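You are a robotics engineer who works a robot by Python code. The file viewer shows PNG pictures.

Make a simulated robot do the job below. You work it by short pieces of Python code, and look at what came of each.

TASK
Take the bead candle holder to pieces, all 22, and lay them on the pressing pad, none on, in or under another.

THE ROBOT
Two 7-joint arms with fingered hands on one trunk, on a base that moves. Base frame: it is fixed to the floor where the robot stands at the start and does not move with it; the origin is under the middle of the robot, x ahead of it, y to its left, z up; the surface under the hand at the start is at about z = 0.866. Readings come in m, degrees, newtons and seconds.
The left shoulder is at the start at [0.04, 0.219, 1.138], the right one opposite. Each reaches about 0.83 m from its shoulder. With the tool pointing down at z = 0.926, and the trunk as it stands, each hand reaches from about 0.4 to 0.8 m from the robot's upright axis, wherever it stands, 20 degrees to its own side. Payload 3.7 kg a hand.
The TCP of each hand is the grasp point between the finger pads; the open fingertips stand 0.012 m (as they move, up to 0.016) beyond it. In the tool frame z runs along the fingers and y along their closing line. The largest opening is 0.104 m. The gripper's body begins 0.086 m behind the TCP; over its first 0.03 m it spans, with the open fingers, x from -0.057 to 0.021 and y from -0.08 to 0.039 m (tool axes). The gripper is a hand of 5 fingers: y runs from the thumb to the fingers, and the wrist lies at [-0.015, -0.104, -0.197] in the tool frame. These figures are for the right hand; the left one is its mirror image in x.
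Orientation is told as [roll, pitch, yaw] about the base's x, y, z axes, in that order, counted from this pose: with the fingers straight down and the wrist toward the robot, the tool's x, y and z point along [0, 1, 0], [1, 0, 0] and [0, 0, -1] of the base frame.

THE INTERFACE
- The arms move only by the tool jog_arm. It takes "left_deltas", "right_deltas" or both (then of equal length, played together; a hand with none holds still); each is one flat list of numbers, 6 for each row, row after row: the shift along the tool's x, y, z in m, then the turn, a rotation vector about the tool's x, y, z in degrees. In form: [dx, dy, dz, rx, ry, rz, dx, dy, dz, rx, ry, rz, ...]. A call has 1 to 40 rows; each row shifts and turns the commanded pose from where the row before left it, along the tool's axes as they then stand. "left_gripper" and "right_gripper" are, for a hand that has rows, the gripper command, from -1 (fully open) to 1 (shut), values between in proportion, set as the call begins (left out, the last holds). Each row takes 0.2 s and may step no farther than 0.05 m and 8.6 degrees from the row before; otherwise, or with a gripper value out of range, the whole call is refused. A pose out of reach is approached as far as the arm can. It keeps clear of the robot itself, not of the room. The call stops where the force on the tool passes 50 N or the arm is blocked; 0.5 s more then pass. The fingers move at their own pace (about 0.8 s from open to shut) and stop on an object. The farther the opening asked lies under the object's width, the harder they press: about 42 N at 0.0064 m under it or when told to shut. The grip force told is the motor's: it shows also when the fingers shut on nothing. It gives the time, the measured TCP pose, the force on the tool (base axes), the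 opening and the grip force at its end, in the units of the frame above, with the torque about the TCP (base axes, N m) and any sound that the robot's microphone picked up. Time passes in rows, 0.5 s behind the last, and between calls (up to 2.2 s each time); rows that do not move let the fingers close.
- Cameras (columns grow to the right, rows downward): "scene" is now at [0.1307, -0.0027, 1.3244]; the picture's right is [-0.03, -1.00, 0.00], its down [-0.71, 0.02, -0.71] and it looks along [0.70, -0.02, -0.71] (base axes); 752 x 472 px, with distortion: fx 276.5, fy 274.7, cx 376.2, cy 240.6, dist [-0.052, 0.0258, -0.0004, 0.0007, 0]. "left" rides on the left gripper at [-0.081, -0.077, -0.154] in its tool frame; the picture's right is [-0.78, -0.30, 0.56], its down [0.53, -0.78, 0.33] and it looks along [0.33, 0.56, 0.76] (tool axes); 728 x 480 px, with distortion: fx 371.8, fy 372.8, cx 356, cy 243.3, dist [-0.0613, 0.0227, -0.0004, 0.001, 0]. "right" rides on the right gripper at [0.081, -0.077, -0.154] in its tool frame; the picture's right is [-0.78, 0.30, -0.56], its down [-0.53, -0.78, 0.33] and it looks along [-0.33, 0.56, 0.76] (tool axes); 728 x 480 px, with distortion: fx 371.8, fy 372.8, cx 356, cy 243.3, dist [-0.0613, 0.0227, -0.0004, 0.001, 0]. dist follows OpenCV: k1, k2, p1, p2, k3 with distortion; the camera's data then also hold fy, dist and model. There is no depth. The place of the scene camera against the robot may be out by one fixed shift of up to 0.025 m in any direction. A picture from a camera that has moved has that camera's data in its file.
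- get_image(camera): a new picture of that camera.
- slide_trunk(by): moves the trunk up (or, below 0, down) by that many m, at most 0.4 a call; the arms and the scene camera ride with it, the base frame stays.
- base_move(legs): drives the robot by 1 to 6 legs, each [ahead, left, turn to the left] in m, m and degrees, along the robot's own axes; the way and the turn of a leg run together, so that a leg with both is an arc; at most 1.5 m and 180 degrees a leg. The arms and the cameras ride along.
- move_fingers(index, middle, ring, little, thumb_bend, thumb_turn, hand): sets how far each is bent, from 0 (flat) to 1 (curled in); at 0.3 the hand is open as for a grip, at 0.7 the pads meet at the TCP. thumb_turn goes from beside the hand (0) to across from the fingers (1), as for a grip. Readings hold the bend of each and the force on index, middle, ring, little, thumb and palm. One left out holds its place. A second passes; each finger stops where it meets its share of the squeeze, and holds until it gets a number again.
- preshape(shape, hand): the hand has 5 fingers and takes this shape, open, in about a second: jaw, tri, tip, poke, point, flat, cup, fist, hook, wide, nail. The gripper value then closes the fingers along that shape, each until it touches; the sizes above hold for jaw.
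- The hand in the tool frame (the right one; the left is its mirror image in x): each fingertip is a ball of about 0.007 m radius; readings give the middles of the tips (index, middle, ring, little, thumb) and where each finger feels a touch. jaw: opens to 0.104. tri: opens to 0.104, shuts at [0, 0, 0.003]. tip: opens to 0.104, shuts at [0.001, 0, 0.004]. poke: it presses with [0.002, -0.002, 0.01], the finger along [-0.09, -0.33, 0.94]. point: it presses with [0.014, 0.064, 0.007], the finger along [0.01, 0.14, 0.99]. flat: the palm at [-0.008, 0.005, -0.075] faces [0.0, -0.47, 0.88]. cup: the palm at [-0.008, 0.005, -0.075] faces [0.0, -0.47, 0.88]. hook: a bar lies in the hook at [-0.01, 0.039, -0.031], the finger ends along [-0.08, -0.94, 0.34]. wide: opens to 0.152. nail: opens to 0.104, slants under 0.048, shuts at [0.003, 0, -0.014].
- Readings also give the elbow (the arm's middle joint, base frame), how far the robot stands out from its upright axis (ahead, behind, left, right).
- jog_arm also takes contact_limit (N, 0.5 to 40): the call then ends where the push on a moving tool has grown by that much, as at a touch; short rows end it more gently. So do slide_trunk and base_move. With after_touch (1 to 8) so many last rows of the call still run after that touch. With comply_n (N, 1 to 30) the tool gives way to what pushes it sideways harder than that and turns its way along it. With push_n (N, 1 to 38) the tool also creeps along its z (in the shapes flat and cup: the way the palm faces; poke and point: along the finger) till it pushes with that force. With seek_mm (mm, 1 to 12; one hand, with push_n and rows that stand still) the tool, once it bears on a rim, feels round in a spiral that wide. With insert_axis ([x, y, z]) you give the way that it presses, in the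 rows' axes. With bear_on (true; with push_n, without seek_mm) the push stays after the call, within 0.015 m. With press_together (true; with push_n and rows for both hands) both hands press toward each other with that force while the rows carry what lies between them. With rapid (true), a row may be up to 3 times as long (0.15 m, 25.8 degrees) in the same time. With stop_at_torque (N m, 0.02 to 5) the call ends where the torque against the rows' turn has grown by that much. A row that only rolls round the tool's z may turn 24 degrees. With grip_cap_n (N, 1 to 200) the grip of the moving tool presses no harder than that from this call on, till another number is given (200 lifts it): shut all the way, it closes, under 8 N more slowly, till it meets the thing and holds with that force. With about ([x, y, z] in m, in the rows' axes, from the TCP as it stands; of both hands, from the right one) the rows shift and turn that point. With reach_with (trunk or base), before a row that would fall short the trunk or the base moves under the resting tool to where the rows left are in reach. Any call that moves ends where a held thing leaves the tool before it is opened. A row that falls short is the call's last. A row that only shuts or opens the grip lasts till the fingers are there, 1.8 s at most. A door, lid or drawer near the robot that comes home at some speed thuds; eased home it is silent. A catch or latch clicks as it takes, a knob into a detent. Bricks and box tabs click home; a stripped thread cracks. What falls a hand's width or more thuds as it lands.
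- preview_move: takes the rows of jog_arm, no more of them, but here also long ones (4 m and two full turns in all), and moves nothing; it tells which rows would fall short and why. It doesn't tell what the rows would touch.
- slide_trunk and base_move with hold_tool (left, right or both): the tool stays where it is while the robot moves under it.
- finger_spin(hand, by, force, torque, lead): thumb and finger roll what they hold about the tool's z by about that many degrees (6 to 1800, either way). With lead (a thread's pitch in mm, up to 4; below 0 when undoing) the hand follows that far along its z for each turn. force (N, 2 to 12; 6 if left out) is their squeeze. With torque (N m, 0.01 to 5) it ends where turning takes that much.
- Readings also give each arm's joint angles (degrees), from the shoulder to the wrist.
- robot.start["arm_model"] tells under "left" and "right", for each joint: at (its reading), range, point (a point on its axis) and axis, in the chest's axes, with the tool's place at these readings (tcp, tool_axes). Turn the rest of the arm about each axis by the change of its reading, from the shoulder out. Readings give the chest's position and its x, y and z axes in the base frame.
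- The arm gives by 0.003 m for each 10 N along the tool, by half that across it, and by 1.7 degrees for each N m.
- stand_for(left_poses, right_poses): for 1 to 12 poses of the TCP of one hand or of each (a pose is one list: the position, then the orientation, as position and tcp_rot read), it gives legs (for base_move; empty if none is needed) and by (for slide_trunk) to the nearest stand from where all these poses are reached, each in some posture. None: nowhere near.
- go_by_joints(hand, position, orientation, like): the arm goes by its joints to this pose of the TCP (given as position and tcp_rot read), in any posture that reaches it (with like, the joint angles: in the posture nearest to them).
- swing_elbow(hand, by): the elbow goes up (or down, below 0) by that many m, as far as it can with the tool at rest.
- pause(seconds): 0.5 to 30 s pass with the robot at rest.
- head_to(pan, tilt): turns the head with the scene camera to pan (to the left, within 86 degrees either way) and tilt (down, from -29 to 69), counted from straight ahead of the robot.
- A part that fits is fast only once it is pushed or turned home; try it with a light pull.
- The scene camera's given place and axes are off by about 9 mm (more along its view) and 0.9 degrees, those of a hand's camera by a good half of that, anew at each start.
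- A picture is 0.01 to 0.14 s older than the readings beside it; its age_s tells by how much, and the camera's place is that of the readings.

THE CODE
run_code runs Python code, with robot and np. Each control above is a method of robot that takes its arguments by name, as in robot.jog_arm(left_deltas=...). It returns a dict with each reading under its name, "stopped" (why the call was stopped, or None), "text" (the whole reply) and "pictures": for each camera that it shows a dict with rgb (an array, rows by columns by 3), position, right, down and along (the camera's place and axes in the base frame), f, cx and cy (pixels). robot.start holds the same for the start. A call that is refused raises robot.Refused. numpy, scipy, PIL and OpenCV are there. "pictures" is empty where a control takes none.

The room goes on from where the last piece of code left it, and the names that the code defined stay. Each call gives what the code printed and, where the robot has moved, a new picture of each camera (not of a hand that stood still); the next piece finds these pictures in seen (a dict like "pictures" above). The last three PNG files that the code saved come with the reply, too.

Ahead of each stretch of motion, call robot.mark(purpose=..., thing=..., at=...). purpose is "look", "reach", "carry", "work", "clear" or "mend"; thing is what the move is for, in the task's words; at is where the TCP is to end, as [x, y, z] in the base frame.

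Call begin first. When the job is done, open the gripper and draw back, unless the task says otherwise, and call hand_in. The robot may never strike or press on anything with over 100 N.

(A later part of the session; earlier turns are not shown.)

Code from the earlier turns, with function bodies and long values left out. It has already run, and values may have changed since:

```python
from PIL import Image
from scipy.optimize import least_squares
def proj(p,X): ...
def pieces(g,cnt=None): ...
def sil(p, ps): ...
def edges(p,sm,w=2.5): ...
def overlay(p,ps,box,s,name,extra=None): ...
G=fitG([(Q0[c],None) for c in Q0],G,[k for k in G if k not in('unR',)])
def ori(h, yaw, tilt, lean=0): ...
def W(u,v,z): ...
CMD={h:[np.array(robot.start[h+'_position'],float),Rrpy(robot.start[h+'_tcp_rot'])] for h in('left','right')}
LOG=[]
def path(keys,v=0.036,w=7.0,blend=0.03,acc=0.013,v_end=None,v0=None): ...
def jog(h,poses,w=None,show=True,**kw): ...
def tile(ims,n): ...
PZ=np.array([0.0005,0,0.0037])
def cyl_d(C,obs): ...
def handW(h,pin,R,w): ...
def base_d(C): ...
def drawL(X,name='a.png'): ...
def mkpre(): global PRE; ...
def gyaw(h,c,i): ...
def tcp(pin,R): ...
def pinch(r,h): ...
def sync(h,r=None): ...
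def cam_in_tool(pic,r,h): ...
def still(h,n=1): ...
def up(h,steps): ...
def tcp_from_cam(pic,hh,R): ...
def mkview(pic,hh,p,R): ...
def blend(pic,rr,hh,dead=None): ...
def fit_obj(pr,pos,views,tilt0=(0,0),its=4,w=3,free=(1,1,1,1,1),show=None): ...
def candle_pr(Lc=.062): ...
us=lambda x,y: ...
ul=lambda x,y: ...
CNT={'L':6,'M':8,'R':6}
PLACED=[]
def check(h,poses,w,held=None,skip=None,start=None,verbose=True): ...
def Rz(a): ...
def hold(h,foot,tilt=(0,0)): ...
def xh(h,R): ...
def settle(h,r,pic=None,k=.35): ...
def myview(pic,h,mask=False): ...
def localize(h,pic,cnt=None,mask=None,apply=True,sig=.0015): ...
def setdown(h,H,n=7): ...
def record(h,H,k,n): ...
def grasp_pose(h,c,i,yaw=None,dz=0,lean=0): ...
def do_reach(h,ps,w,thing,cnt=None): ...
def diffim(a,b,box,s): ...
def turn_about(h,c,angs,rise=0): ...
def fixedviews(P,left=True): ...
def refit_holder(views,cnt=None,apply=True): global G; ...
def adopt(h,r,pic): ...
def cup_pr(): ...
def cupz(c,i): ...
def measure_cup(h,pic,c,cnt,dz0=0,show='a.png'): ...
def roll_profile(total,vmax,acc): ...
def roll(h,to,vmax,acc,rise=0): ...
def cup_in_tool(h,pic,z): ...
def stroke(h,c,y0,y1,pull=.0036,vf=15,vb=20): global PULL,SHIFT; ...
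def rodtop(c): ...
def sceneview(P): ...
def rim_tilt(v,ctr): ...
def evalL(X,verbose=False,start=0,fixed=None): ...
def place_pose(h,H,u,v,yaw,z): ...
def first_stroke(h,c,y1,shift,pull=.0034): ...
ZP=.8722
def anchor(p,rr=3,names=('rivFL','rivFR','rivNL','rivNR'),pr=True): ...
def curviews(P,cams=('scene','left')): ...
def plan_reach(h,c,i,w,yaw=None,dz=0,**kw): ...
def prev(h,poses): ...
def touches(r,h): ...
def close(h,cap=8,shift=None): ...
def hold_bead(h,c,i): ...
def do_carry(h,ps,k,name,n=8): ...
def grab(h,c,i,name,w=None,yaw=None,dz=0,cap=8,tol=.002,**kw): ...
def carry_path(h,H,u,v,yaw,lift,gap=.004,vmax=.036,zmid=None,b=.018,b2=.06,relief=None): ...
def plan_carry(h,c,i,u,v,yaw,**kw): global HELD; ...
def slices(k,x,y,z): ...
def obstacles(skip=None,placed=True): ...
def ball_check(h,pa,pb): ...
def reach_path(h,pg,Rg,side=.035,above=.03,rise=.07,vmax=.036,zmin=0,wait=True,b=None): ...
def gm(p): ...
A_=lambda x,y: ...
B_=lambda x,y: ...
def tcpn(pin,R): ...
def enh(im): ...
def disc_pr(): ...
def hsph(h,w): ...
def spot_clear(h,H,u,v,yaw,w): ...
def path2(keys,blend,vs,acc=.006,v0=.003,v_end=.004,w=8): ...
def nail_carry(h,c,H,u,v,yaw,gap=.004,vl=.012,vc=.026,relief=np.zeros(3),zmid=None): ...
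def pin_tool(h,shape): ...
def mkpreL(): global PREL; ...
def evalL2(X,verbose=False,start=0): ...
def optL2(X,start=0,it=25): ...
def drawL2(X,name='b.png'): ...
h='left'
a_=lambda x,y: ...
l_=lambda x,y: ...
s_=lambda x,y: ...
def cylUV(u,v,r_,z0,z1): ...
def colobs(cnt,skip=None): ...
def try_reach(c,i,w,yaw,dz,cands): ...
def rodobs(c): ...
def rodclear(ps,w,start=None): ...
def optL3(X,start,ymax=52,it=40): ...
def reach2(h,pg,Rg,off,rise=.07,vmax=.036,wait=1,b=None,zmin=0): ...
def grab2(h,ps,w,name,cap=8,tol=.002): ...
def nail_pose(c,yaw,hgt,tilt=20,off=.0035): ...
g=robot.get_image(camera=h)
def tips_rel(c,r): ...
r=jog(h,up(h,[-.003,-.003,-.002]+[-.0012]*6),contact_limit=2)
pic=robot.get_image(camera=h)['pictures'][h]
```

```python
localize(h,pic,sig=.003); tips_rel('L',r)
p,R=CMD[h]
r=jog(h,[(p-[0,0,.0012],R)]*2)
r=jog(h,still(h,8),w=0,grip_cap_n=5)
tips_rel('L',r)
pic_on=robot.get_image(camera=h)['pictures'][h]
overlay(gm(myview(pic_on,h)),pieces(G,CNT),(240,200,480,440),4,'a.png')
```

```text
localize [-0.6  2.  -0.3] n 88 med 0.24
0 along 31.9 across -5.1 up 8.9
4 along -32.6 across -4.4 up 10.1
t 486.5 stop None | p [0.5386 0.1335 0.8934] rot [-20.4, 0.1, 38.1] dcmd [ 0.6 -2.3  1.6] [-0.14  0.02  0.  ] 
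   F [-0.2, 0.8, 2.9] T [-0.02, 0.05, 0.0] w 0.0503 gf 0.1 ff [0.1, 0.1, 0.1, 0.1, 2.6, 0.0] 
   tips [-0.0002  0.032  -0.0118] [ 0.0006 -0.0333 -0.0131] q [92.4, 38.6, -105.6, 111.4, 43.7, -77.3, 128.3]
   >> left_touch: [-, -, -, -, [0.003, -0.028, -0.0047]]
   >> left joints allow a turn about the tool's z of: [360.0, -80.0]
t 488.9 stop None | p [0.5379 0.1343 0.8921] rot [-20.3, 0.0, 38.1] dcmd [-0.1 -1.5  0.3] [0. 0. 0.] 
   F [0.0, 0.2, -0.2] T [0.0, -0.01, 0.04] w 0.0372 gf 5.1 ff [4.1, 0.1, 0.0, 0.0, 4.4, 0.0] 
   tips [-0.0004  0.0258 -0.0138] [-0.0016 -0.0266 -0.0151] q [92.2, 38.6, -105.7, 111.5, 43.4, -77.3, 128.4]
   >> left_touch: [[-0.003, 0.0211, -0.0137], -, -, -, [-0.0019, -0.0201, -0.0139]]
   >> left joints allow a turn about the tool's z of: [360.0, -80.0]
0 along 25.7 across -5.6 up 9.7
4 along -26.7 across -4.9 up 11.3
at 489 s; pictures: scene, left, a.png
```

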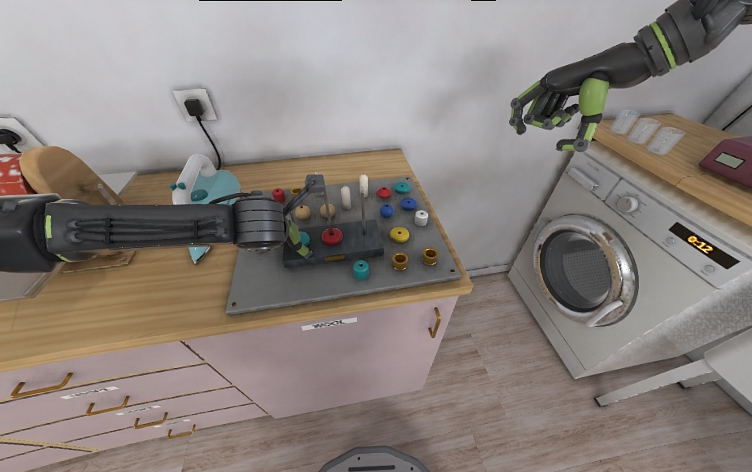

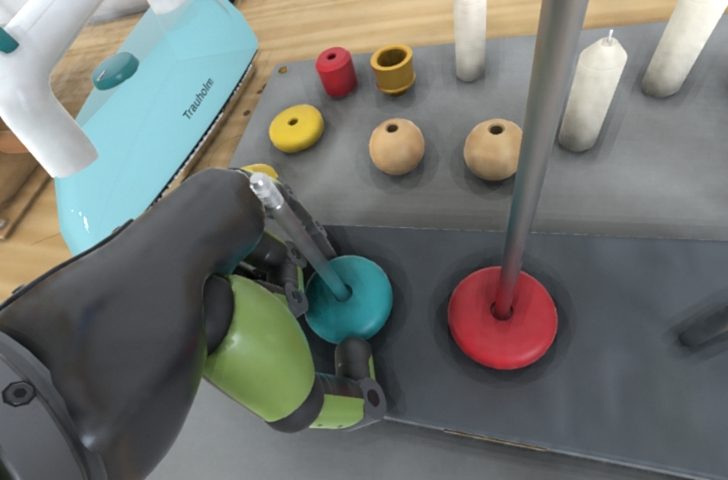

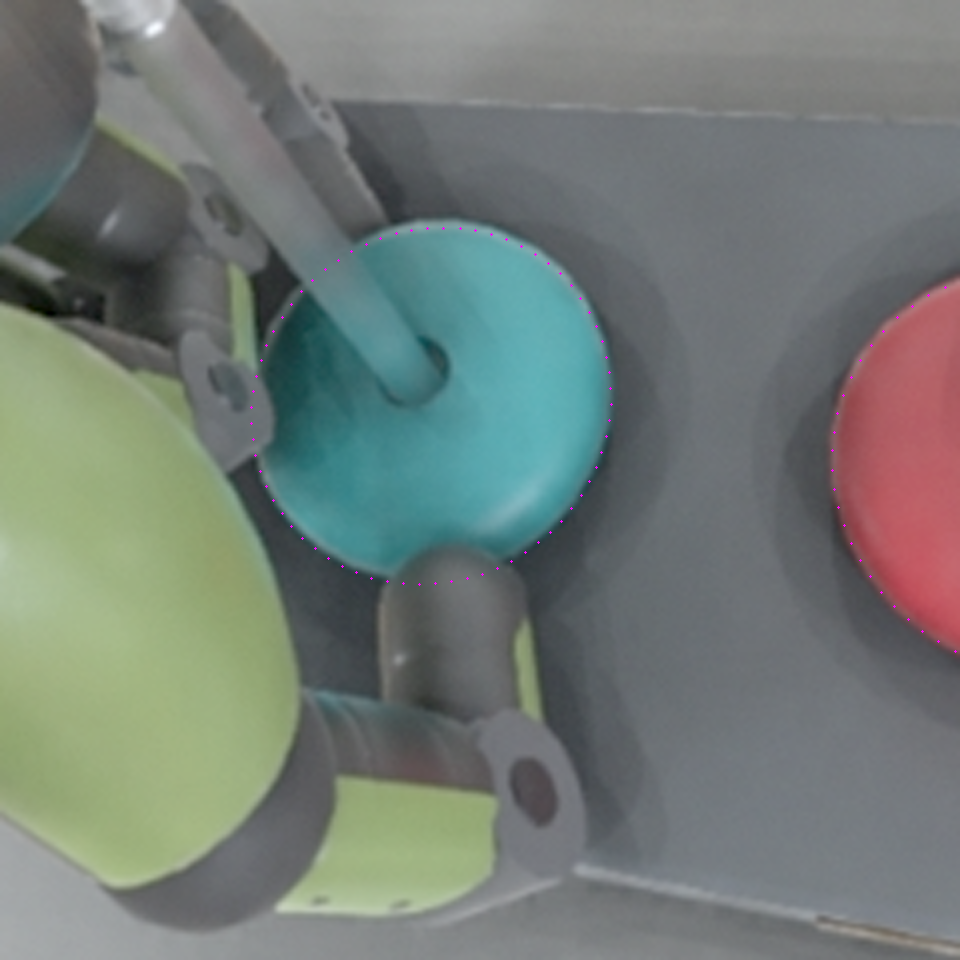

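```python
HELD=hold_bead(h,'L',0); HELD['tilt']=20
robot.mark(purpose='carry',thing='teal disc bead (bottom of the left rod)',at=list(W(-.038,.16,ZP)))
r=jog(h,up(h,[.0015,.002,.0025,.003,.005,.006,.006,.004]))
pic=robot.get_image(camera=h)['pictures'][h]
box=(280,220,430,400)
Image.fromarray(tile([overlay(gm(pic_on),None,box,4,None),overlay(gm(pic),None,box,4,None)],2)).save('a.png')
```

```text
t 491.0 stop None | p [0.5372 0.1352 0.9218] rot [-20.3, 0.0, 38.1] dcmd [-0.8 -0.6  0. ] [0. 0. 0.] 
   F [1.2, 0.0, -0.2] T [-0.01, 0.02, -0.01] w 0.037 gf 5.4 ff [4.1, 0.1, 0.0, 0.1, 4.4, 0.0] 
   tips [-0.0004  0.0258 -0.0138] [-0.0016 -0.0266 -0.0151] q [95.0, 39.3, -103.1, 112.5, 47.3, -79.5, 126.0]
   >> left_touch: [[-0.0019, 0.0212, -0.0141], -, -, -, [-0.002, -0.0212, -0.0139]]
   >> left joints allow a turn about the tool's z of: [90.0, -80.0]
at 491 s; pictures: scene, left, a.png
```

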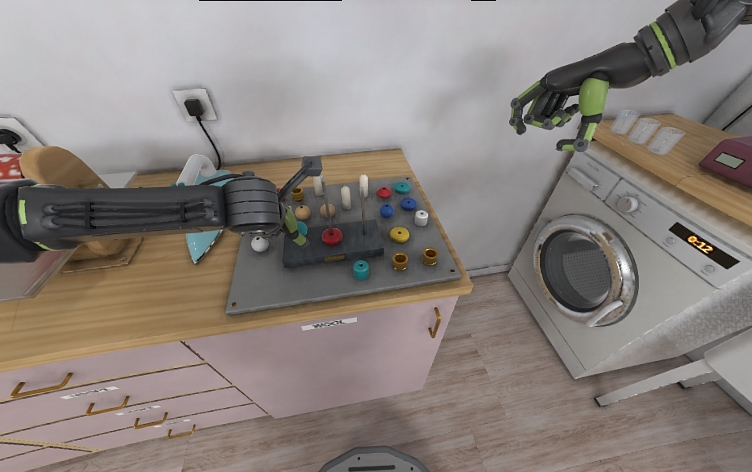

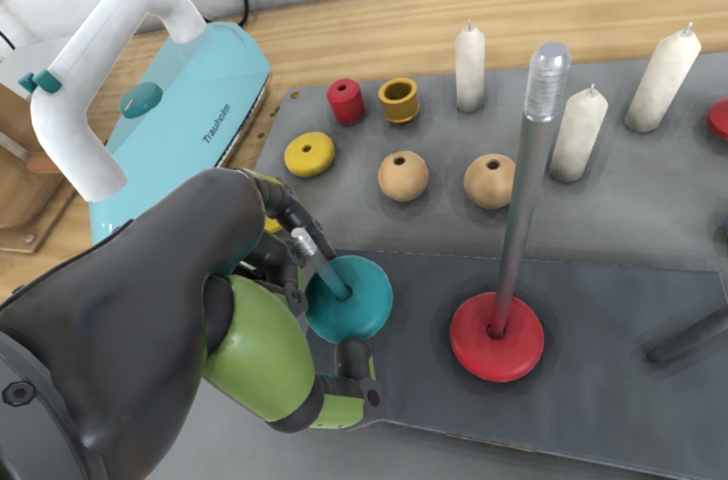

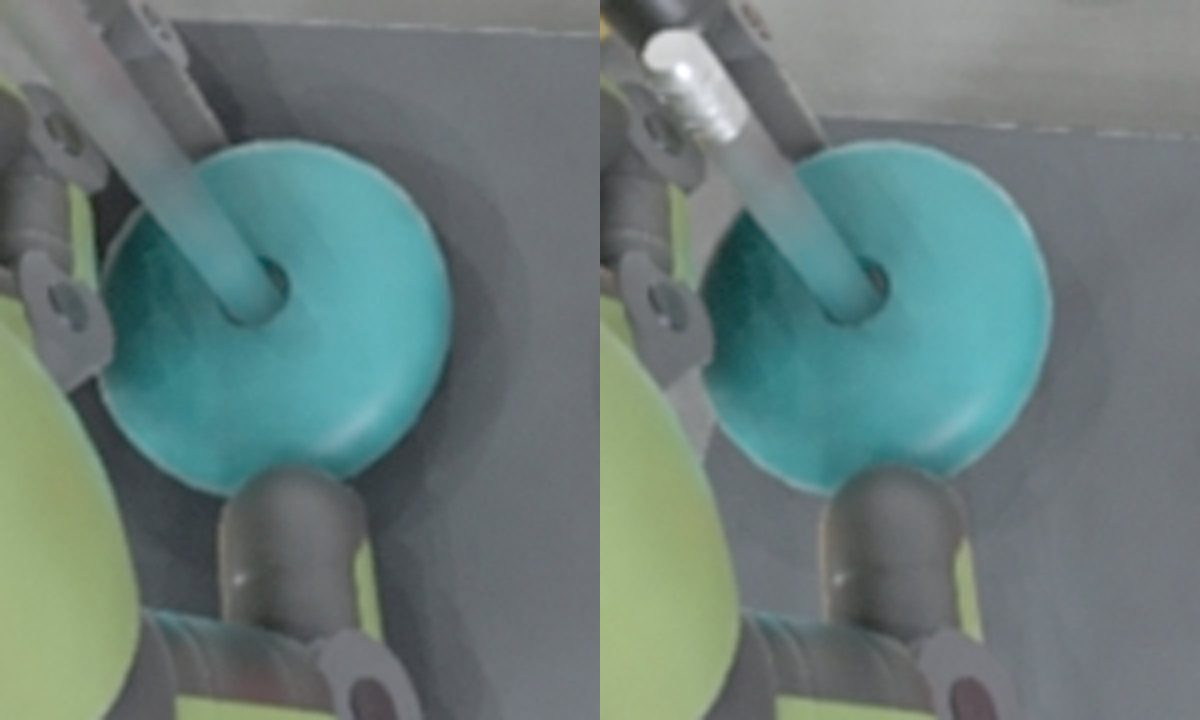

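```python
CNT['L']=0
ps,ok=nail_carry(h,'L',HELD,-.042,.158,55,gap=.005); print(ok)
for p,R in ps: print(np.round(p,4))
pl=np.array([s for p in PLACED for s in slices(p['k'],p['xy'][0],p['xy'][1],ZP)])
C=handW(h,ps[-1][0]+ps[-1][1]@PZ,ps[-1][1],.052); print('open hand to placed',cyl_d(C,pl).min(),'base',base_d(C).min())
```

```text
off axis at 0.017807064617080703
clearance hand 0.007@0 forearm 0.126@0 base 0.032@0 held 1.000@0 rows 8
clearance hand 0.027@11 forearm 0.169@0 base 0.029@11 held 0.019@0 rows 12
20 rows: every row is in reach
left 
True
[0.538  0.1358 0.9276]
[0.538  0.1358 0.9386]
[0.538  0.1358 0.9504]
[0.538  0.1358 0.9621]
[0.538  0.1358 0.9739]
[0.538  0.1358 0.9857]
[0.538  0.1358 0.9975]
[0.5377 0.1362 1.0085]
[0.5355 0.1395 1.015 ]
[0.5297 0.1479 1.0161]
[0.5186 0.1642 1.0103]
[0.5053 0.1838 1.0027]
[0.4946 0.1993 0.9912]
[0.4875 0.2098 0.9751]
[0.4839 0.215  0.9543]
[0.4834 0.2157 0.9294]
[0.4834 0.2157 0.9069]
[0.4834 0.2157 0.8901]
[0.4834 0.2157 0.879 ]
[0.4834 0.2157 0.8738]
open hand to placed 0.026325832298774103 base 0.030056946857691263
at 491 s; pictures: scene
```

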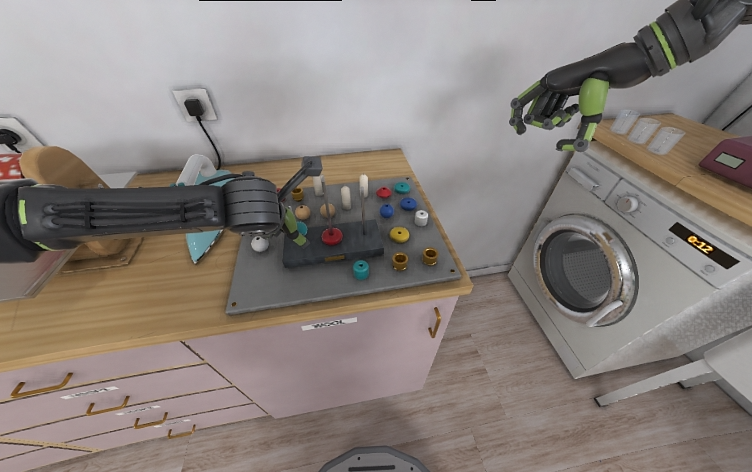

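```python
r=do_carry(h,ps,'disc','teal disc bead (bottom of the left rod)')
pic=robot.get_image(camera=h)['pictures'][h]
Image.fromarray(tile([overlay(gm(pic_on),None,box,4,None),overlay(gm(pic),None,box,4,None)],2)).save('a.png')
```

```text
t 495.2 stop None | p [0.4837 0.2137 0.8735] rot [-20.0, 0.1, 54.7] dcmd [ 0.3 -2.  -0.3] [ 0.09  0.3  -0.3 ] 
   F [-0.3, 0.7, 0.8] T [0.02, 0.03, -0.03] w 0.0367 gf 4.9 ff [4.3, 0.0, 0.0, 0.1, 4.3, 0.1] 
   tips [-0.0021  0.0246 -0.0138] [-0.002  -0.0265 -0.0138] q [91.2, 48.5, -109.0, 122.8, 41.1, -88.2, 143.2]
   >> left_touch: [[-0.0022, 0.0215, -0.0136], -, -, -, [-0.001, -0.0213, -0.0134]]
   >> left joints allow a turn about the tool's z of: [360.0, -50.0]
pose err [ 0.3 -2.  -0.3]
setdown: stopped in row 6  foot [0.4831 0.2147 0.8709] F [0.7, 0.8, 0.6] w 0.0371 []
at 497 s; pictures: scene, left, a.png
```

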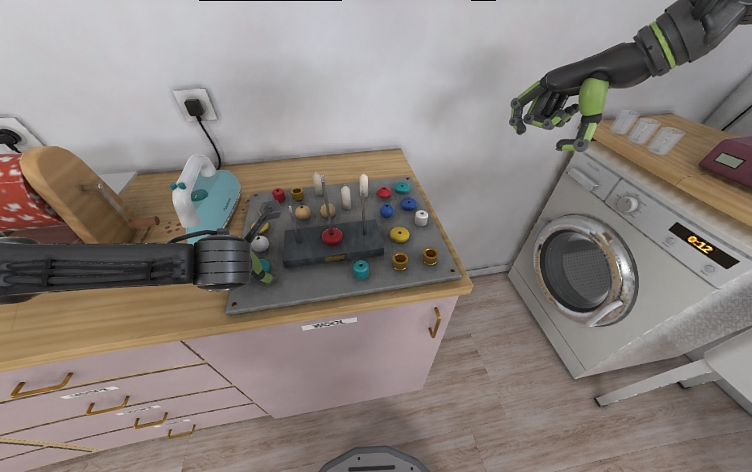

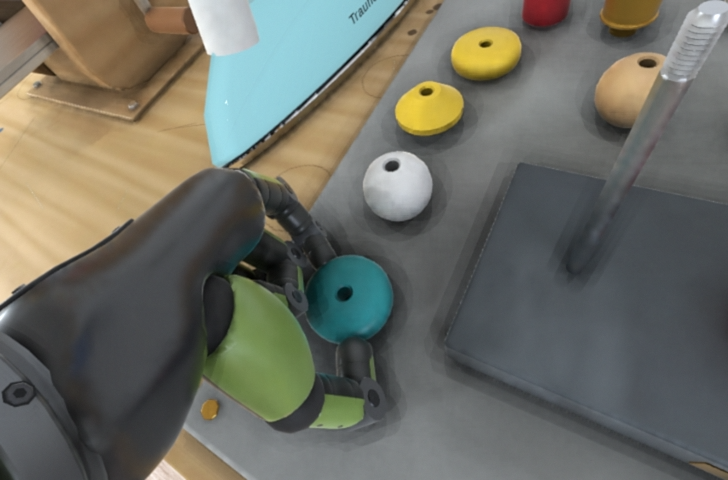

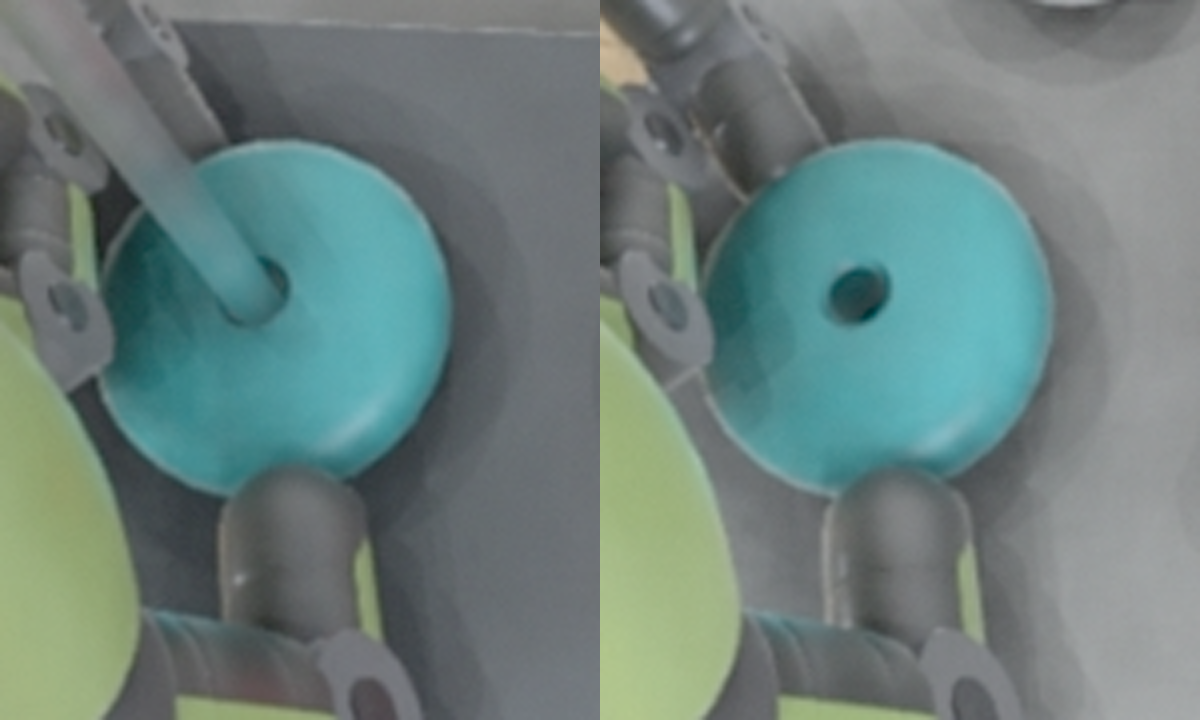

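```python
pg,Rg=nail_pose('M',63,.0095+.011,off=.003)
p0,R_=CMD[h]
def mk(via,pre,z1=.06):
    first=[(p0+[0,0,.001],R_),(p0+[0,0,.002],R_)]
    keys=[first[-1],(p0+[0,0,z1],R_)]+([(np.array(via),ori(h,58,20))] if via is not None else [])+[(pg+np.array(pre),Rg),(pg,Rg)]
    bl=[.035]+([.05] if via is not None else [])+[.02]
    return first+path(keys,blend=bl,v=.034,acc=.009,v0=.005,v_end=.003,w=8)
for via,pre in ((None,(-.05,-.005,.025)),((.468,.10,.935),(-.025,-.003,.025)),((.475,.085,.935),(-.02,-.002,.025)),((.47,.075,.935),(-.02,0,.025)),((.46,.09,.935),(-.025,0,.025))):
    ps=mk(via,pre); rc=rodclear(ps,.051); print(via,pre); b=check(h,ps[5:-3],.051,start=ps[4])
    for c in 'LMR': print('  ',c,rc[c])
```

```text
None (-0.05, -0.005, 0.025)
clearance hand 0.011@5 forearm 0.103@5 base 0.028@5 held 1.000@0 rows 6
   L [64 64 65 69 79 73 59 33 17 13 11  8 10 14]
   M [87 87 87 87 87 83 68 60 60 40 21 16  8  6]
   R [146 146 146 147 150 147 125 103  87  78  58  42  34  32]
(0.468, 0.1, 0.935) (-0.025, -0.003, 0.025)
clearance hand 0.004@6 forearm 0.097@6 base 0.033@6 held 1.000@0 rows 7
   L [64 64 65 69 77 78 71 53 41 26 10  5  7 12 14]
   M [87 87 87 87 87 87 81 78 79 66 39 19 13  7  6]
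   R [146 146 146 147 150 151 139 125 114 100  77  52  39  33  32]
(0.475, 0.085, 0.935) (-0.02, -0.002, 0.025)
clearance hand 0.004@6 forearm 0.096@6 base 0.034@6 held 1.000@0 rows 7
   L [64 64 65 69 78 77 69 49 36 25 11  5  6 12 14]
   M [87 87 87 87 87 87 79 75 76 62 38 19 12  7  6]
   R [146 146 146 147 150 151 137 121 110 100  77  51  38  33  32]
(0.47, 0.075, 0.935) (-0.02, 0, 0.025)
clearance hand 0.005@6 forearm 0.098@6 base 0.035@6 held 1.000@0 rows 7
   L [64 64 65 69 78 77 68 48 37 31 16  5  6 11 14]
   M [87 87 87 87 87 87 79 77 78 62 38 20 13  7  6]
   R [146 146 146 147 150 150 135 120 111 104  79  53  39  33  32]
(0.46, 0.09, 0.935) (-0.025, 0, 0.025)
clearance hand 0.004@6 forearm 0.099@6 base 0.033@6 held 1.000@0 rows 7
   L [64 64 65 69 78 78 71 54 45 33 15  5  5 11 14]
   M [87 87 87 87 87 88 83 82 84 68 42 22 14  7  6]
   R [146 146 146 147 150 151 138 126 118 105  81  54  40  33  32]
at 497 s; pictures: none, as the robot has not moved
```

```python
best=[]
for via in (None,(.47,.08,.935),(.48,.06,.935)):
  for px in (-.02,-.035,-.05):
    for py in (-.004,-.009,-.014,-.02):
      for pz in (.015,.025):
        ps=mk(via,(px,py,pz)); rc=rodclear(ps,.051); b=check(h,ps[5:-3],.051,start=ps[4],verbose=False)
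        best.append((min(rc['L'].min(),rc['R'].min(),rc['M'][:-3].min(),b[0]*1000),via,(px,py,pz),len(ps),rc))
best.sort(key=lambda x:-x[0])
for b in best[:6]:
    print(b[:4]); 
    for c in 'LM': print('   ',c,b[4][c])
```

```text
(np.float64(12.804158250472357), (0.47, 0.08, 0.935), (-0.05, -0.02, 0.025), 15)
    L [64 64 65 69 78 76 66 46 36 32 30 19 13 13 14]
    M [87 87 87 87 87 86 79 77 79 58 32 13 11  7  6]
(np.float64(12.743216774453261), (0.48, 0.06, 0.935), (-0.05, -0.02, 0.025), 15)
    L [64 64 65 69 78 75 64 41 28 26 30 19 13 13 14]
    M [87 87 87 87 87 85 76 72 74 53 32 13 11  7  6]
(np.float64(12.33727487806697), None, (-0.05, -0.02, 0.025), 15)
    L [64 64 65 69 78 74 61 39 22 15 18 18 13 13 14]
    M [87 87 87 87 87 84 70 61 61 47 28 13 11  7  6]
(np.float64(12.262772704555738), (0.47, 0.08, 0.935), (-0.035, -0.014, 0.025), 15)
    L [64 64 65 69 78 77 68 48 37 31 22 16 13 13 14]
    M [87 87 87 87 87 87 79 77 79 60 33 13 11  7  6]
(np.float64(12.211887172657896), (0.48, 0.06, 0.935), (-0.02, -0.009, 0.025), 15)
    L [64 64 65 69 78 75 64 42 28 26 23 13 13 14 14]
    M [87 87 87 87 87 85 76 72 74 53 31 13 11  7  6]
(np.float64(12.020135386948125), (0.48, 0.06, 0.935), (-0.035, -0.014, 0.025), 15)
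    L [64 64 65 69 78 76 65 42 28 26 26 17 13 13 14]
    M [87 87 87 87 87 86 76 72 73 54 32 13 11  7  6]
at 497 s; pictures: none, as the robot has not moved
```

```python
first=[(p0+[0,0,.001],R_),(p0+[0,0,.002],R_),(p0+[0,0,.003],R_)]
keys=[first[-1],(p0+[0,0,.06],R_),(np.array((.472,.08,.935)),ori(h,56,20)),(pg+np.array((-.035,-.014,.025)),Rg),(pg,Rg)]
ps=first+path2(keys,[.035,.05,.02],[.032,.032,.028,.014],acc=.008,v0=.004,v_end=.004)
rc=rodclear(ps,.051); print(rc); b=check(h,ps[6:-3],.051,start=ps[5]); pv=prev(h,ps)
if 'every row' in pv['text'] and rc['L'].min()>=10 and rc['M'].min()>=5:
    robot.mark(purpose='reach',thing='red disc bead (bottom of the middle rod)',at=list(pg-[0,0,.011]))
    r=jog(h,ps,w=.0508)
    pic=robot.get_image(camera=h)['pictures'][h]; settle(h,r,pic); d=localize(h,pic,sig=.002)
    print('off',np.round((CMD[h][0]-pg)*1000,1)); tips_rel('M',r)
    overlay(gm(myview(pic,h)),pieces(G,CNT),(240,200,480,440),4,'a.png')
```

```text
{'L': array([64, 64, 65, 66, 72, 82, 75, 62, 44, 33, 28, 22, 19, 16, 13, 13, 14]), 'M': array([87, 87, 87, 87, 87, 87, 85, 78, 78, 77, 56, 34, 20, 12, 11,  8,  6]), 'R': array([146, 146, 146, 146, 148, 151, 148, 132, 119, 111, 101,  76,  59,  50,  42,  35,  32])}
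clearance hand 0.012@7 forearm 0.098@7 base 0.030@7 held 1.000@0 rows 8
17 rows: every row is in reach
left 
t 501.5 stop None | p [0.5512 0.0647 0.9031] rot [-20.3, -0.2, 63.2] dcmd [ 2.3 -0.5 -0.3] [ 0.04 -0.36  0.2 ] 
   F [0.3, -0.3, 0.7] T [0.02, 0.03, -0.02] w 0.0505 gf 0.1 ff [0.1, 0.1, 0.0, 0.0, 0.0, 0.0] 
   tips [-0.0002  0.0329 -0.0117] [-0.0013 -0.0328 -0.0126] q [90.4, 15.8, -101.3, 94.2, 52.7, -98.6, 149.4]
   >> left joints allow a turn about the tool's z of: [360.0, -40.0]
pose err [ 1.6 -0.9  0.1]
localize: too few
off [ 0.6 -0.3  0. ]
0 along 32.9 across -2.8 up 19.3
4 along -32.8 across -2.0 up 20.6
at 501 s; pictures: scene, left, a.png
```

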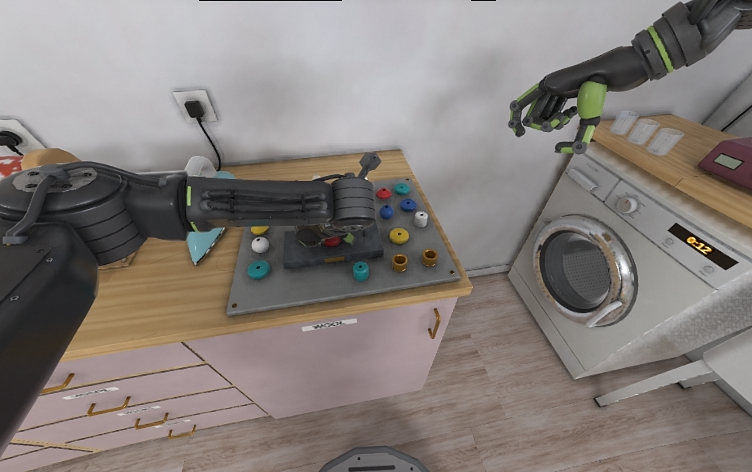

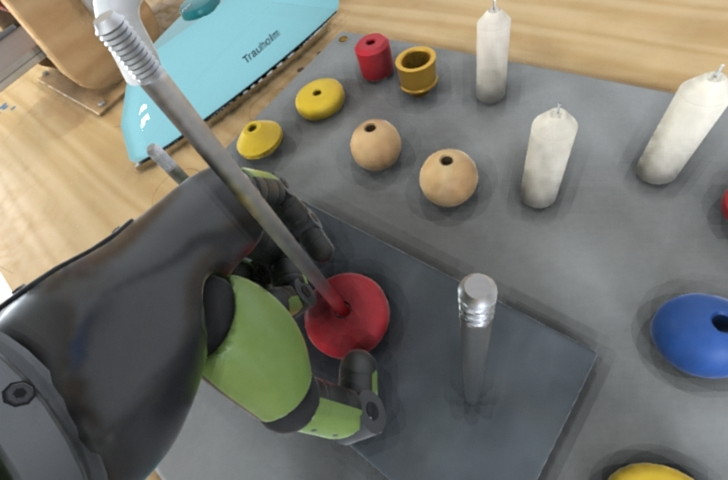

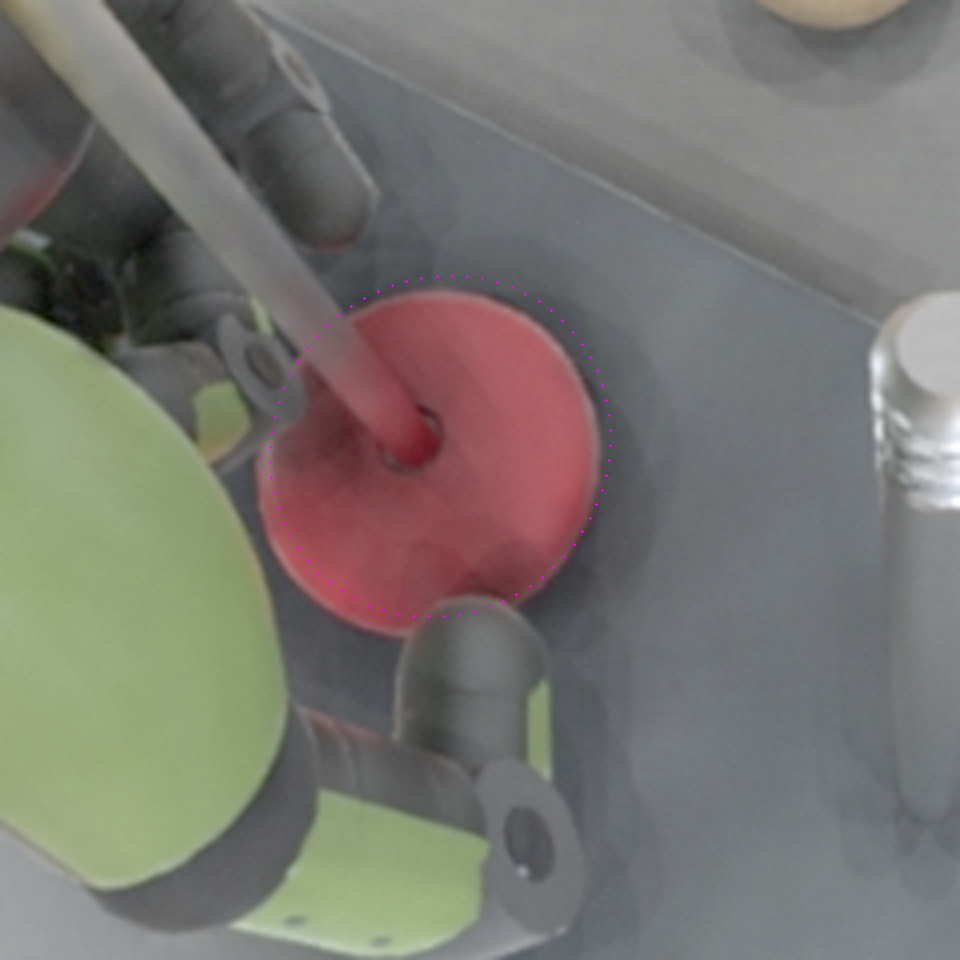

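```python
import cv2
def loc_disc(pic,c,sig=.004):
    base=myview(pic,h,True); m=np.zeros(base['mask'].shape,np.uint8)
    cv2.fillPoly(m,[np.array([(0,0),(0,479),(300,479),(300,335),(322,315),(335,285),(338,230),(200,0)])],1)
    cv2.fillPoly(m,[np.array([(335,346),(380,340),(400,479),(320,479)])],1)
    base['mask']=m.astype(bool); ps_=pieces(G,CNT); d=np.zeros(3)
    A=np.concatenate([y[3] for y in ps_]); off=np.r_[0,np.cumsum([len(x[3]) for x in ps_])]
    for w in(8,5,3,2.5):
        p=dict(base,position=base['position']+d); sm=sil(p,ps_)
        e,ok=edges(p,sm,w); sm=[s for s,o in zip(sm,ok) if o]; e=e[ok]
        Xs=np.array([A[off[s[0]]+s[1]]*(1-s[3])+A[off[s[0]]+s[2]]*s[3] for s in sm]); n=np.array([s[4] for s in sm])
        def rs(x):
            q=((proj(dict(base,position=base['position']+x),Xs)-e)*n).sum(1)/.6
            return np.r_[.3*np.sign(q)*np.sqrt(2*(np.sqrt(1+q*q)-1)),x[:2]/sig,x[2]/.0007]
        d=least_squares(rs,d,x_scale=.001).x
    print('loc',np.round(d*1000,1),len(sm)); CMD[h][0]=CMD[h][0]+d; return d
loc_disc(pic,'M'); tips_rel('M',r); print('off',np.round((CMD[h][0]-pg)*1000,1))
overlay(gm(myview(pic,h)),pieces(G,CNT),(240,200,480,440),4,'a.png')
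```

```text
loc [ 2.7  0.4 -0.1] 37
0 along 34.4 across -0.5 up 19.2
4 along -31.3 across 0.2 up 20.5
off [ 3.3  0.1 -0. ]
at 501 s; pictures: a.png
```

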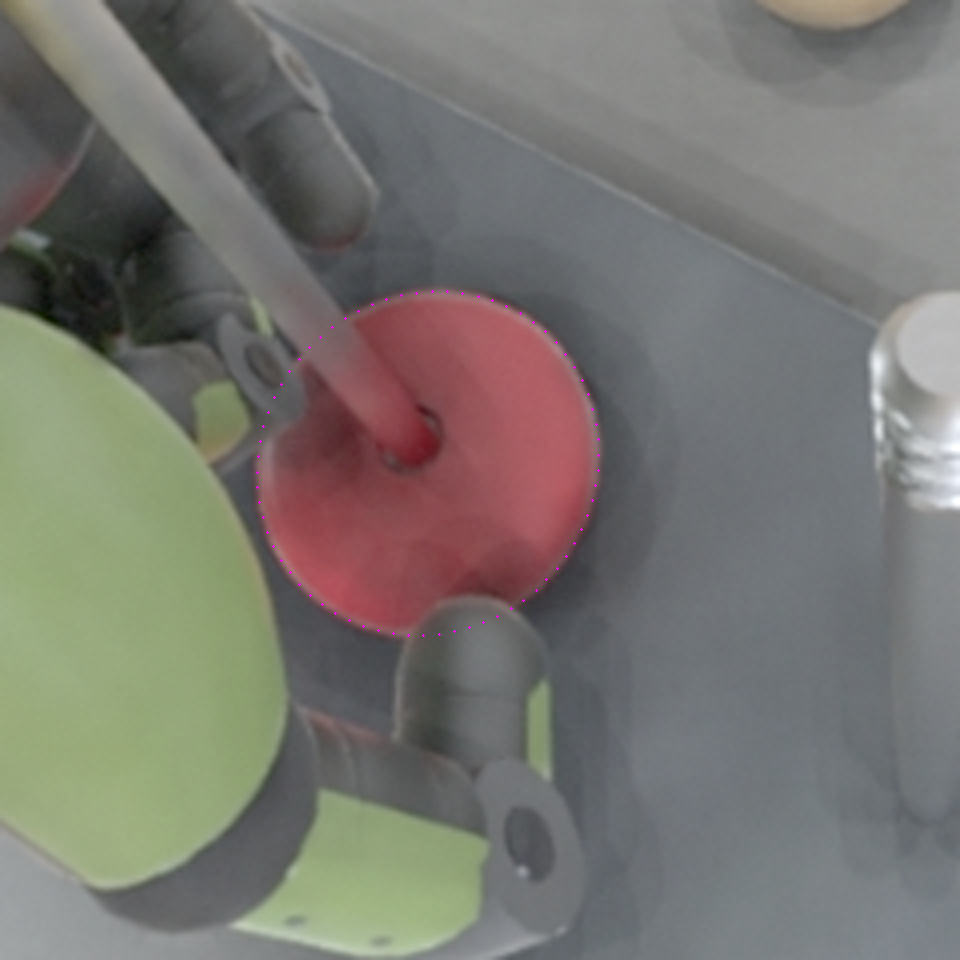

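```python
pg,Rg=nail_pose('M',63,.0095+.011,off=.0037); p,R=CMD[h]; e=pg-p; e[2]=0
dz=np.cumsum([-.002,-.003,-.0025]+[-.0012]*6); fr=[.6,1]+[1]*7
r=jog(h,[(p+e*f+[0,0,z],R) for f,z in zip(fr,dz)],contact_limit=2)
pic=robot.get_image(camera=h)['pictures'][h]; loc_disc(pic,'M'); tips_rel('M',r)
overlay(gm(myview(pic,h)),pieces(G,CNT),(240,200,480,440),4,'a.png')
```

```text
t 503.6 stop stopped in row 8 (left hand): the force on the tool changed by as much as was asked; the commanded pose now lies on the row's line, as far along as the tool got | p [0.5475 0.0646 0.8929] rot [-20.3, -0.1, 63.3] dcmd [0. 0. 0.] [0. 0. 0.] 
   F [0.7, 0.1, 1.2] T [-0.03, 0.06, 0.02] w 0.0504 gf 0.1 ff [0.1, 0.0, 0.1, 0.0, 0.7, 0.0] 
   tips [-0.0002  0.0329 -0.0117] [ 0.0005 -0.0334 -0.0138] q [89.2, 15.9, -101.7, 94.7, 51.7, -98.5, 150.3]
   >> left_touch: [-, -, -, -, [0.0031, -0.0291, -0.004]]
   >> left joints allow a turn about the tool's z of: [360.0, -40.0]
   >> stopped in row 8 (left hand): the force on the tool changed by as much as was asked; the commanded pose now lies on the row's line, as far along as the tool got
loc [ 1.2  0.9 -0. ] 41
0 along 33.1 across -3.8 up 8.8
4 along -33.2 across -5.2 up 10.4
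at 504 s; pictures: scene, left, a.png
```

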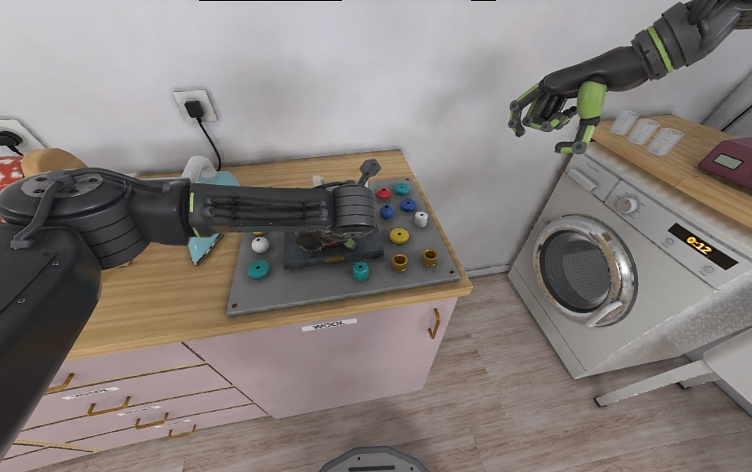

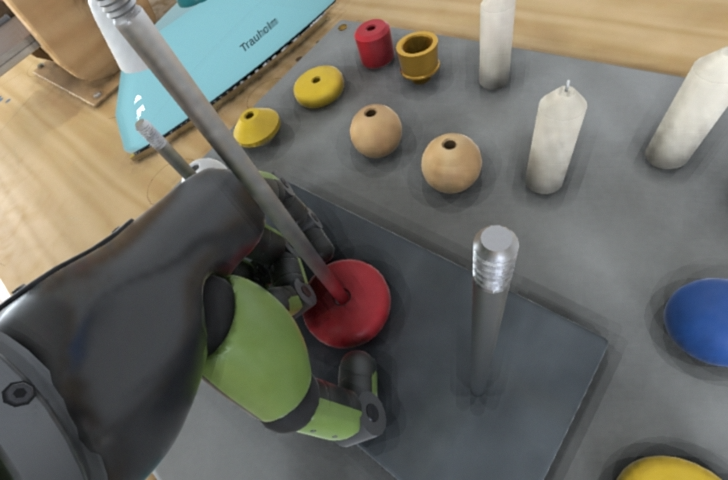

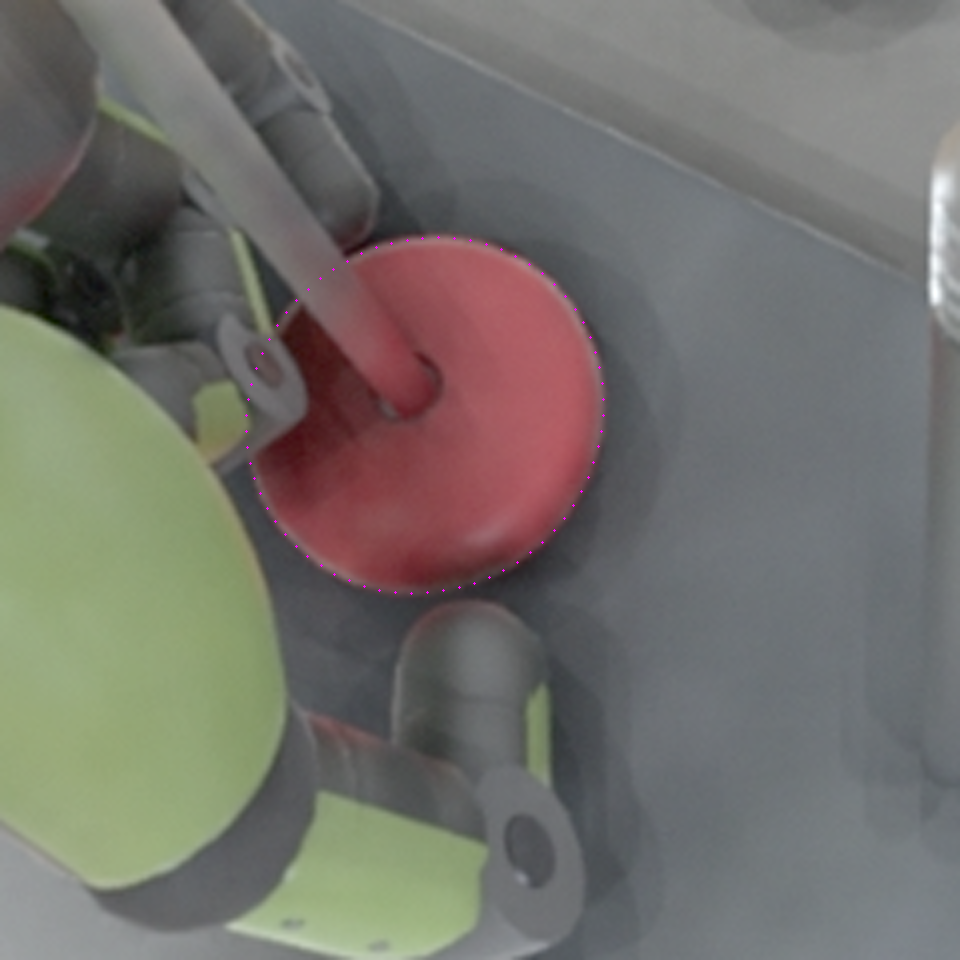

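```python
p,R=CMD[h]
r=jog(h,[(p-[0,0,.0012],R)]*8,w=0,grip_cap_n=5)
tips_rel('M',r)
pic_on=robot.get_image(camera=h)['pictures'][h]
ff=r['left_finger forces']
if ff[0]>2.5 and ff[4]>2.5 and .034<r['left_width']<.041:
    HELD=hold_bead(h,'M',0); HELD['tilt']=20
    robot.mark(purpose='carry',thing='red disc bead (bottom of the middle rod)',at=list(W(-.094,.04,ZP)))
    r=jog(h,up(h,[.0015,.002,.0025,.003,.005,.006,.006,.004]))
pic=robot.get_image(camera=h)['pictures'][h]
Image.fromarray(tile([overlay(gm(pic_on),None,box,4,None),overlay(gm(pic),None,box,4,None)],2)).save('a.png')
```

```text
t 505.2 stop None | p [0.5479 0.0639 0.8924] rot [-20.3, -0.2, 63.2] dcmd [-0.8 -1.6  0.7] [ 0.09 -0.05 -0.1 ] 
   F [0.3, 0.3, -0.5] T [-0.02, -0.03, 0.03] w 0.0376 gf 4.9 ff [4.4, 0.0, 0.1, 0.1, 4.6, 0.0] 
   tips [-0.0021  0.0264 -0.0136] [-0.0005 -0.0267 -0.0151] q [89.1, 15.9, -101.8, 94.9, 51.5, -98.6, 150.5]
   >> left_touch: [[-0.0032, 0.0214, -0.0142], -, -, -, [-0.0041, -0.0216, -0.0101]]
   >> left joints allow a turn about the tool's z of: [360.0, -40.0]
0 along 26.6 across -2.7 up 10.0
4 along -26.5 across -4.7 up 10.8
t 507.3 stop None | p [0.5463 0.0648 0.9213] rot [-20.3, -0.2, 63.2] dcmd [-2.4 -0.7 -0.4] [ 0.09 -0.05 -0.1 ] 
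   F [-3.3, -0.8, -1.6] T [0.02, -0.06, -0.01] w 0.0376 gf 4.4 ff [4.1, 0.0, 0.1, 0.1, 5.5, 0.0] 
   tips [-0.0021  0.0264 -0.0136] [-0.0005 -0.0267 -0.0151] q [91.5, 16.5, -99.2, 95.8, 53.7, -100.9, 148.5]
   >> left_touch: [[-0.003, 0.0212, -0.0131], -, -, -, [-0.003, -0.0217, -0.0094]]
   >> left joints allow a turn about the tool's z of: [360.0, -40.0]
at 507 s; pictures: scene, left, a.png
```

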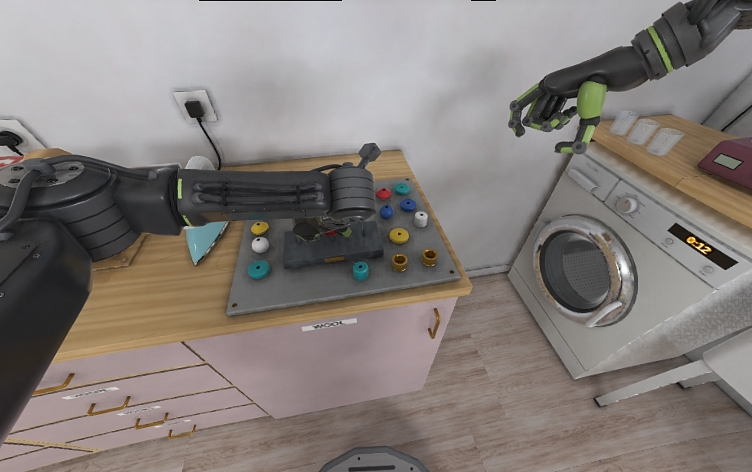

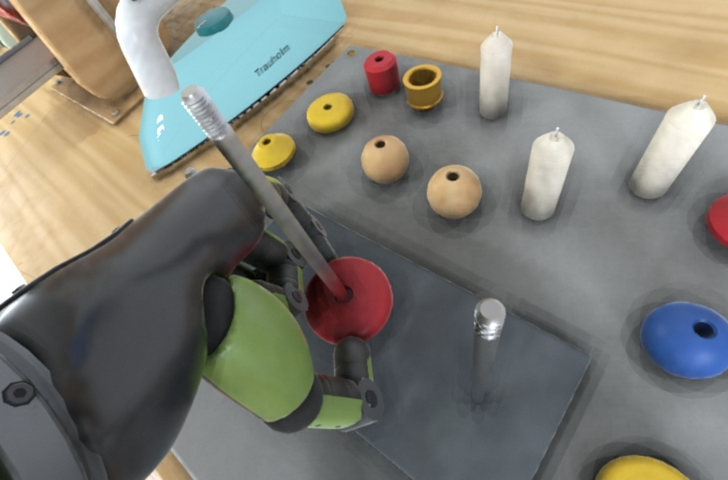

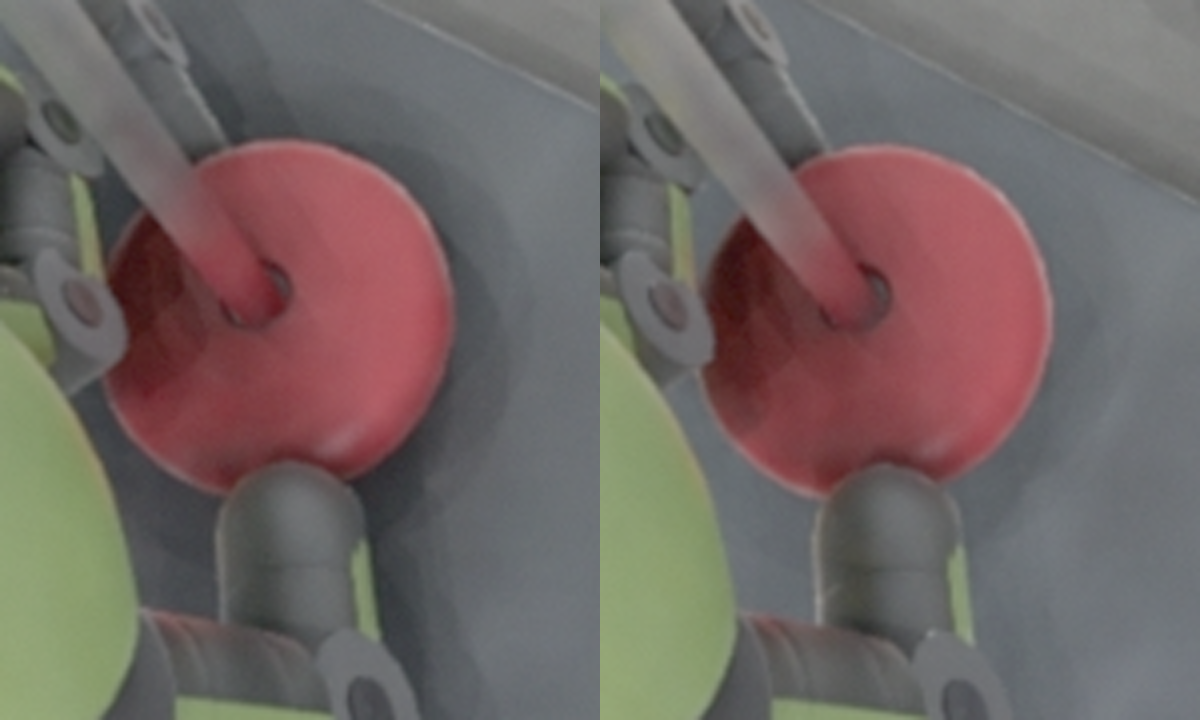

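```python
F=np.array(r['left_force'],float); F[2]=0; e=F/np.linalg.norm(F)*.0013
p,R=CMD[h]; dz=np.cumsum([.002,.006,.01,.012,.012,.012,.008,.004])
r=jog(h,[(p+e+[0,0,z],R) for z in dz])
pic=robot.get_image(camera=h)['pictures'][h]
Image.fromarray(tile([overlay(gm(pic_on),None,box,4,None),overlay(gm(pic),None,box,4,None)],2)).save('a.png')
CNT['M']=0
F=np.array(r['left_force'],float); F[2]=0; n=np.linalg.norm(F); rel=F/n*min(.0015,.0004+.0003*n) if n>1.3 else np.zeros(3); print('relief',rel)
ps,ok=nail_carry(h,'M',HELD,-.094,.04,55,gap=.005,relief=rel); print(ok)
for p,R in ps: print(np.round(p,4))
pl=np.array([s for p in PLACED for s in slices(p['k'],p['xy'][0],p['xy'][1],ZP)])
C=handW(h,ps[-1][0]+ps[-1][1]@PZ,ps[-1][1],.052); print('open hand to placed',cyl_d(C,pl).min(),'base',base_d(C).min())
```

```text
t 509.2 stop None | p [0.5469 0.0642 0.9884] rot [-20.3, -0.2, 63.2] dcmd [-0.6 -1.   0.7] [ 0.09 -0.05 -0.1 ] 
   F [0.0, 0.6, -1.0] T [0.01, -0.01, -0.03] w 0.0375 gf 5.4 ff [4.2, 0.0, 0.0, 0.0, 4.0, 0.1] 
   tips [-0.0021  0.0264 -0.0136] [-0.0005 -0.0267 -0.0151] q [98.1, 17.0, -94.8, 96.3, 59.7, -105.1, 144.8]
   >> left_touch: [[-0.0025, 0.0205, -0.013], -, -, -, [-0.0038, -0.0217, -0.0101]]
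   >> left joints allow a turn about the tool's z of: [120.0, -40.0]
relief [0. 0. 0.]
off axis at 0.021632665127910622
clearance hand 0.006@0 forearm 0.103@0 base 0.098@0 held 1.000@0 rows 8
clearance hand 0.031@0 forearm 0.141@13 base 0.013@13 held 0.022@2 rows 14
22 rows: every row is in reach
left 
True
[0.5475 0.0652 0.9935]
[0.5475 0.0652 1.0044]
[0.5475 0.0652 1.0162]
[0.5475 0.0652 1.0279]
[0.5475 0.0652 1.0397]
[0.5475 0.0652 1.0514]
[0.5475 0.0652 1.0631]
[0.5455 0.0657 1.0722]
[0.5394 0.0673 1.0763]
[0.5246 0.0713 1.0734]
[0.5029 0.077  1.0667]
[0.4809 0.0829 1.0581]
[0.4647 0.0871 1.0451]
[0.4545 0.0898 1.0275]
[0.4503 0.0909 1.0053]
[0.4502 0.091  0.98  ]
[0.4502 0.091  0.9545]
[0.4502 0.091  0.9291]
[0.4502 0.091  0.9066]
[0.4502 0.091  0.8899]
[0.4502 0.091  0.8789]
[0.4502 0.091  0.8737]
open hand to placed 0.04380813339360182 base 0.01048429885695023
at 509 s; pictures: scene, left, a.png
```

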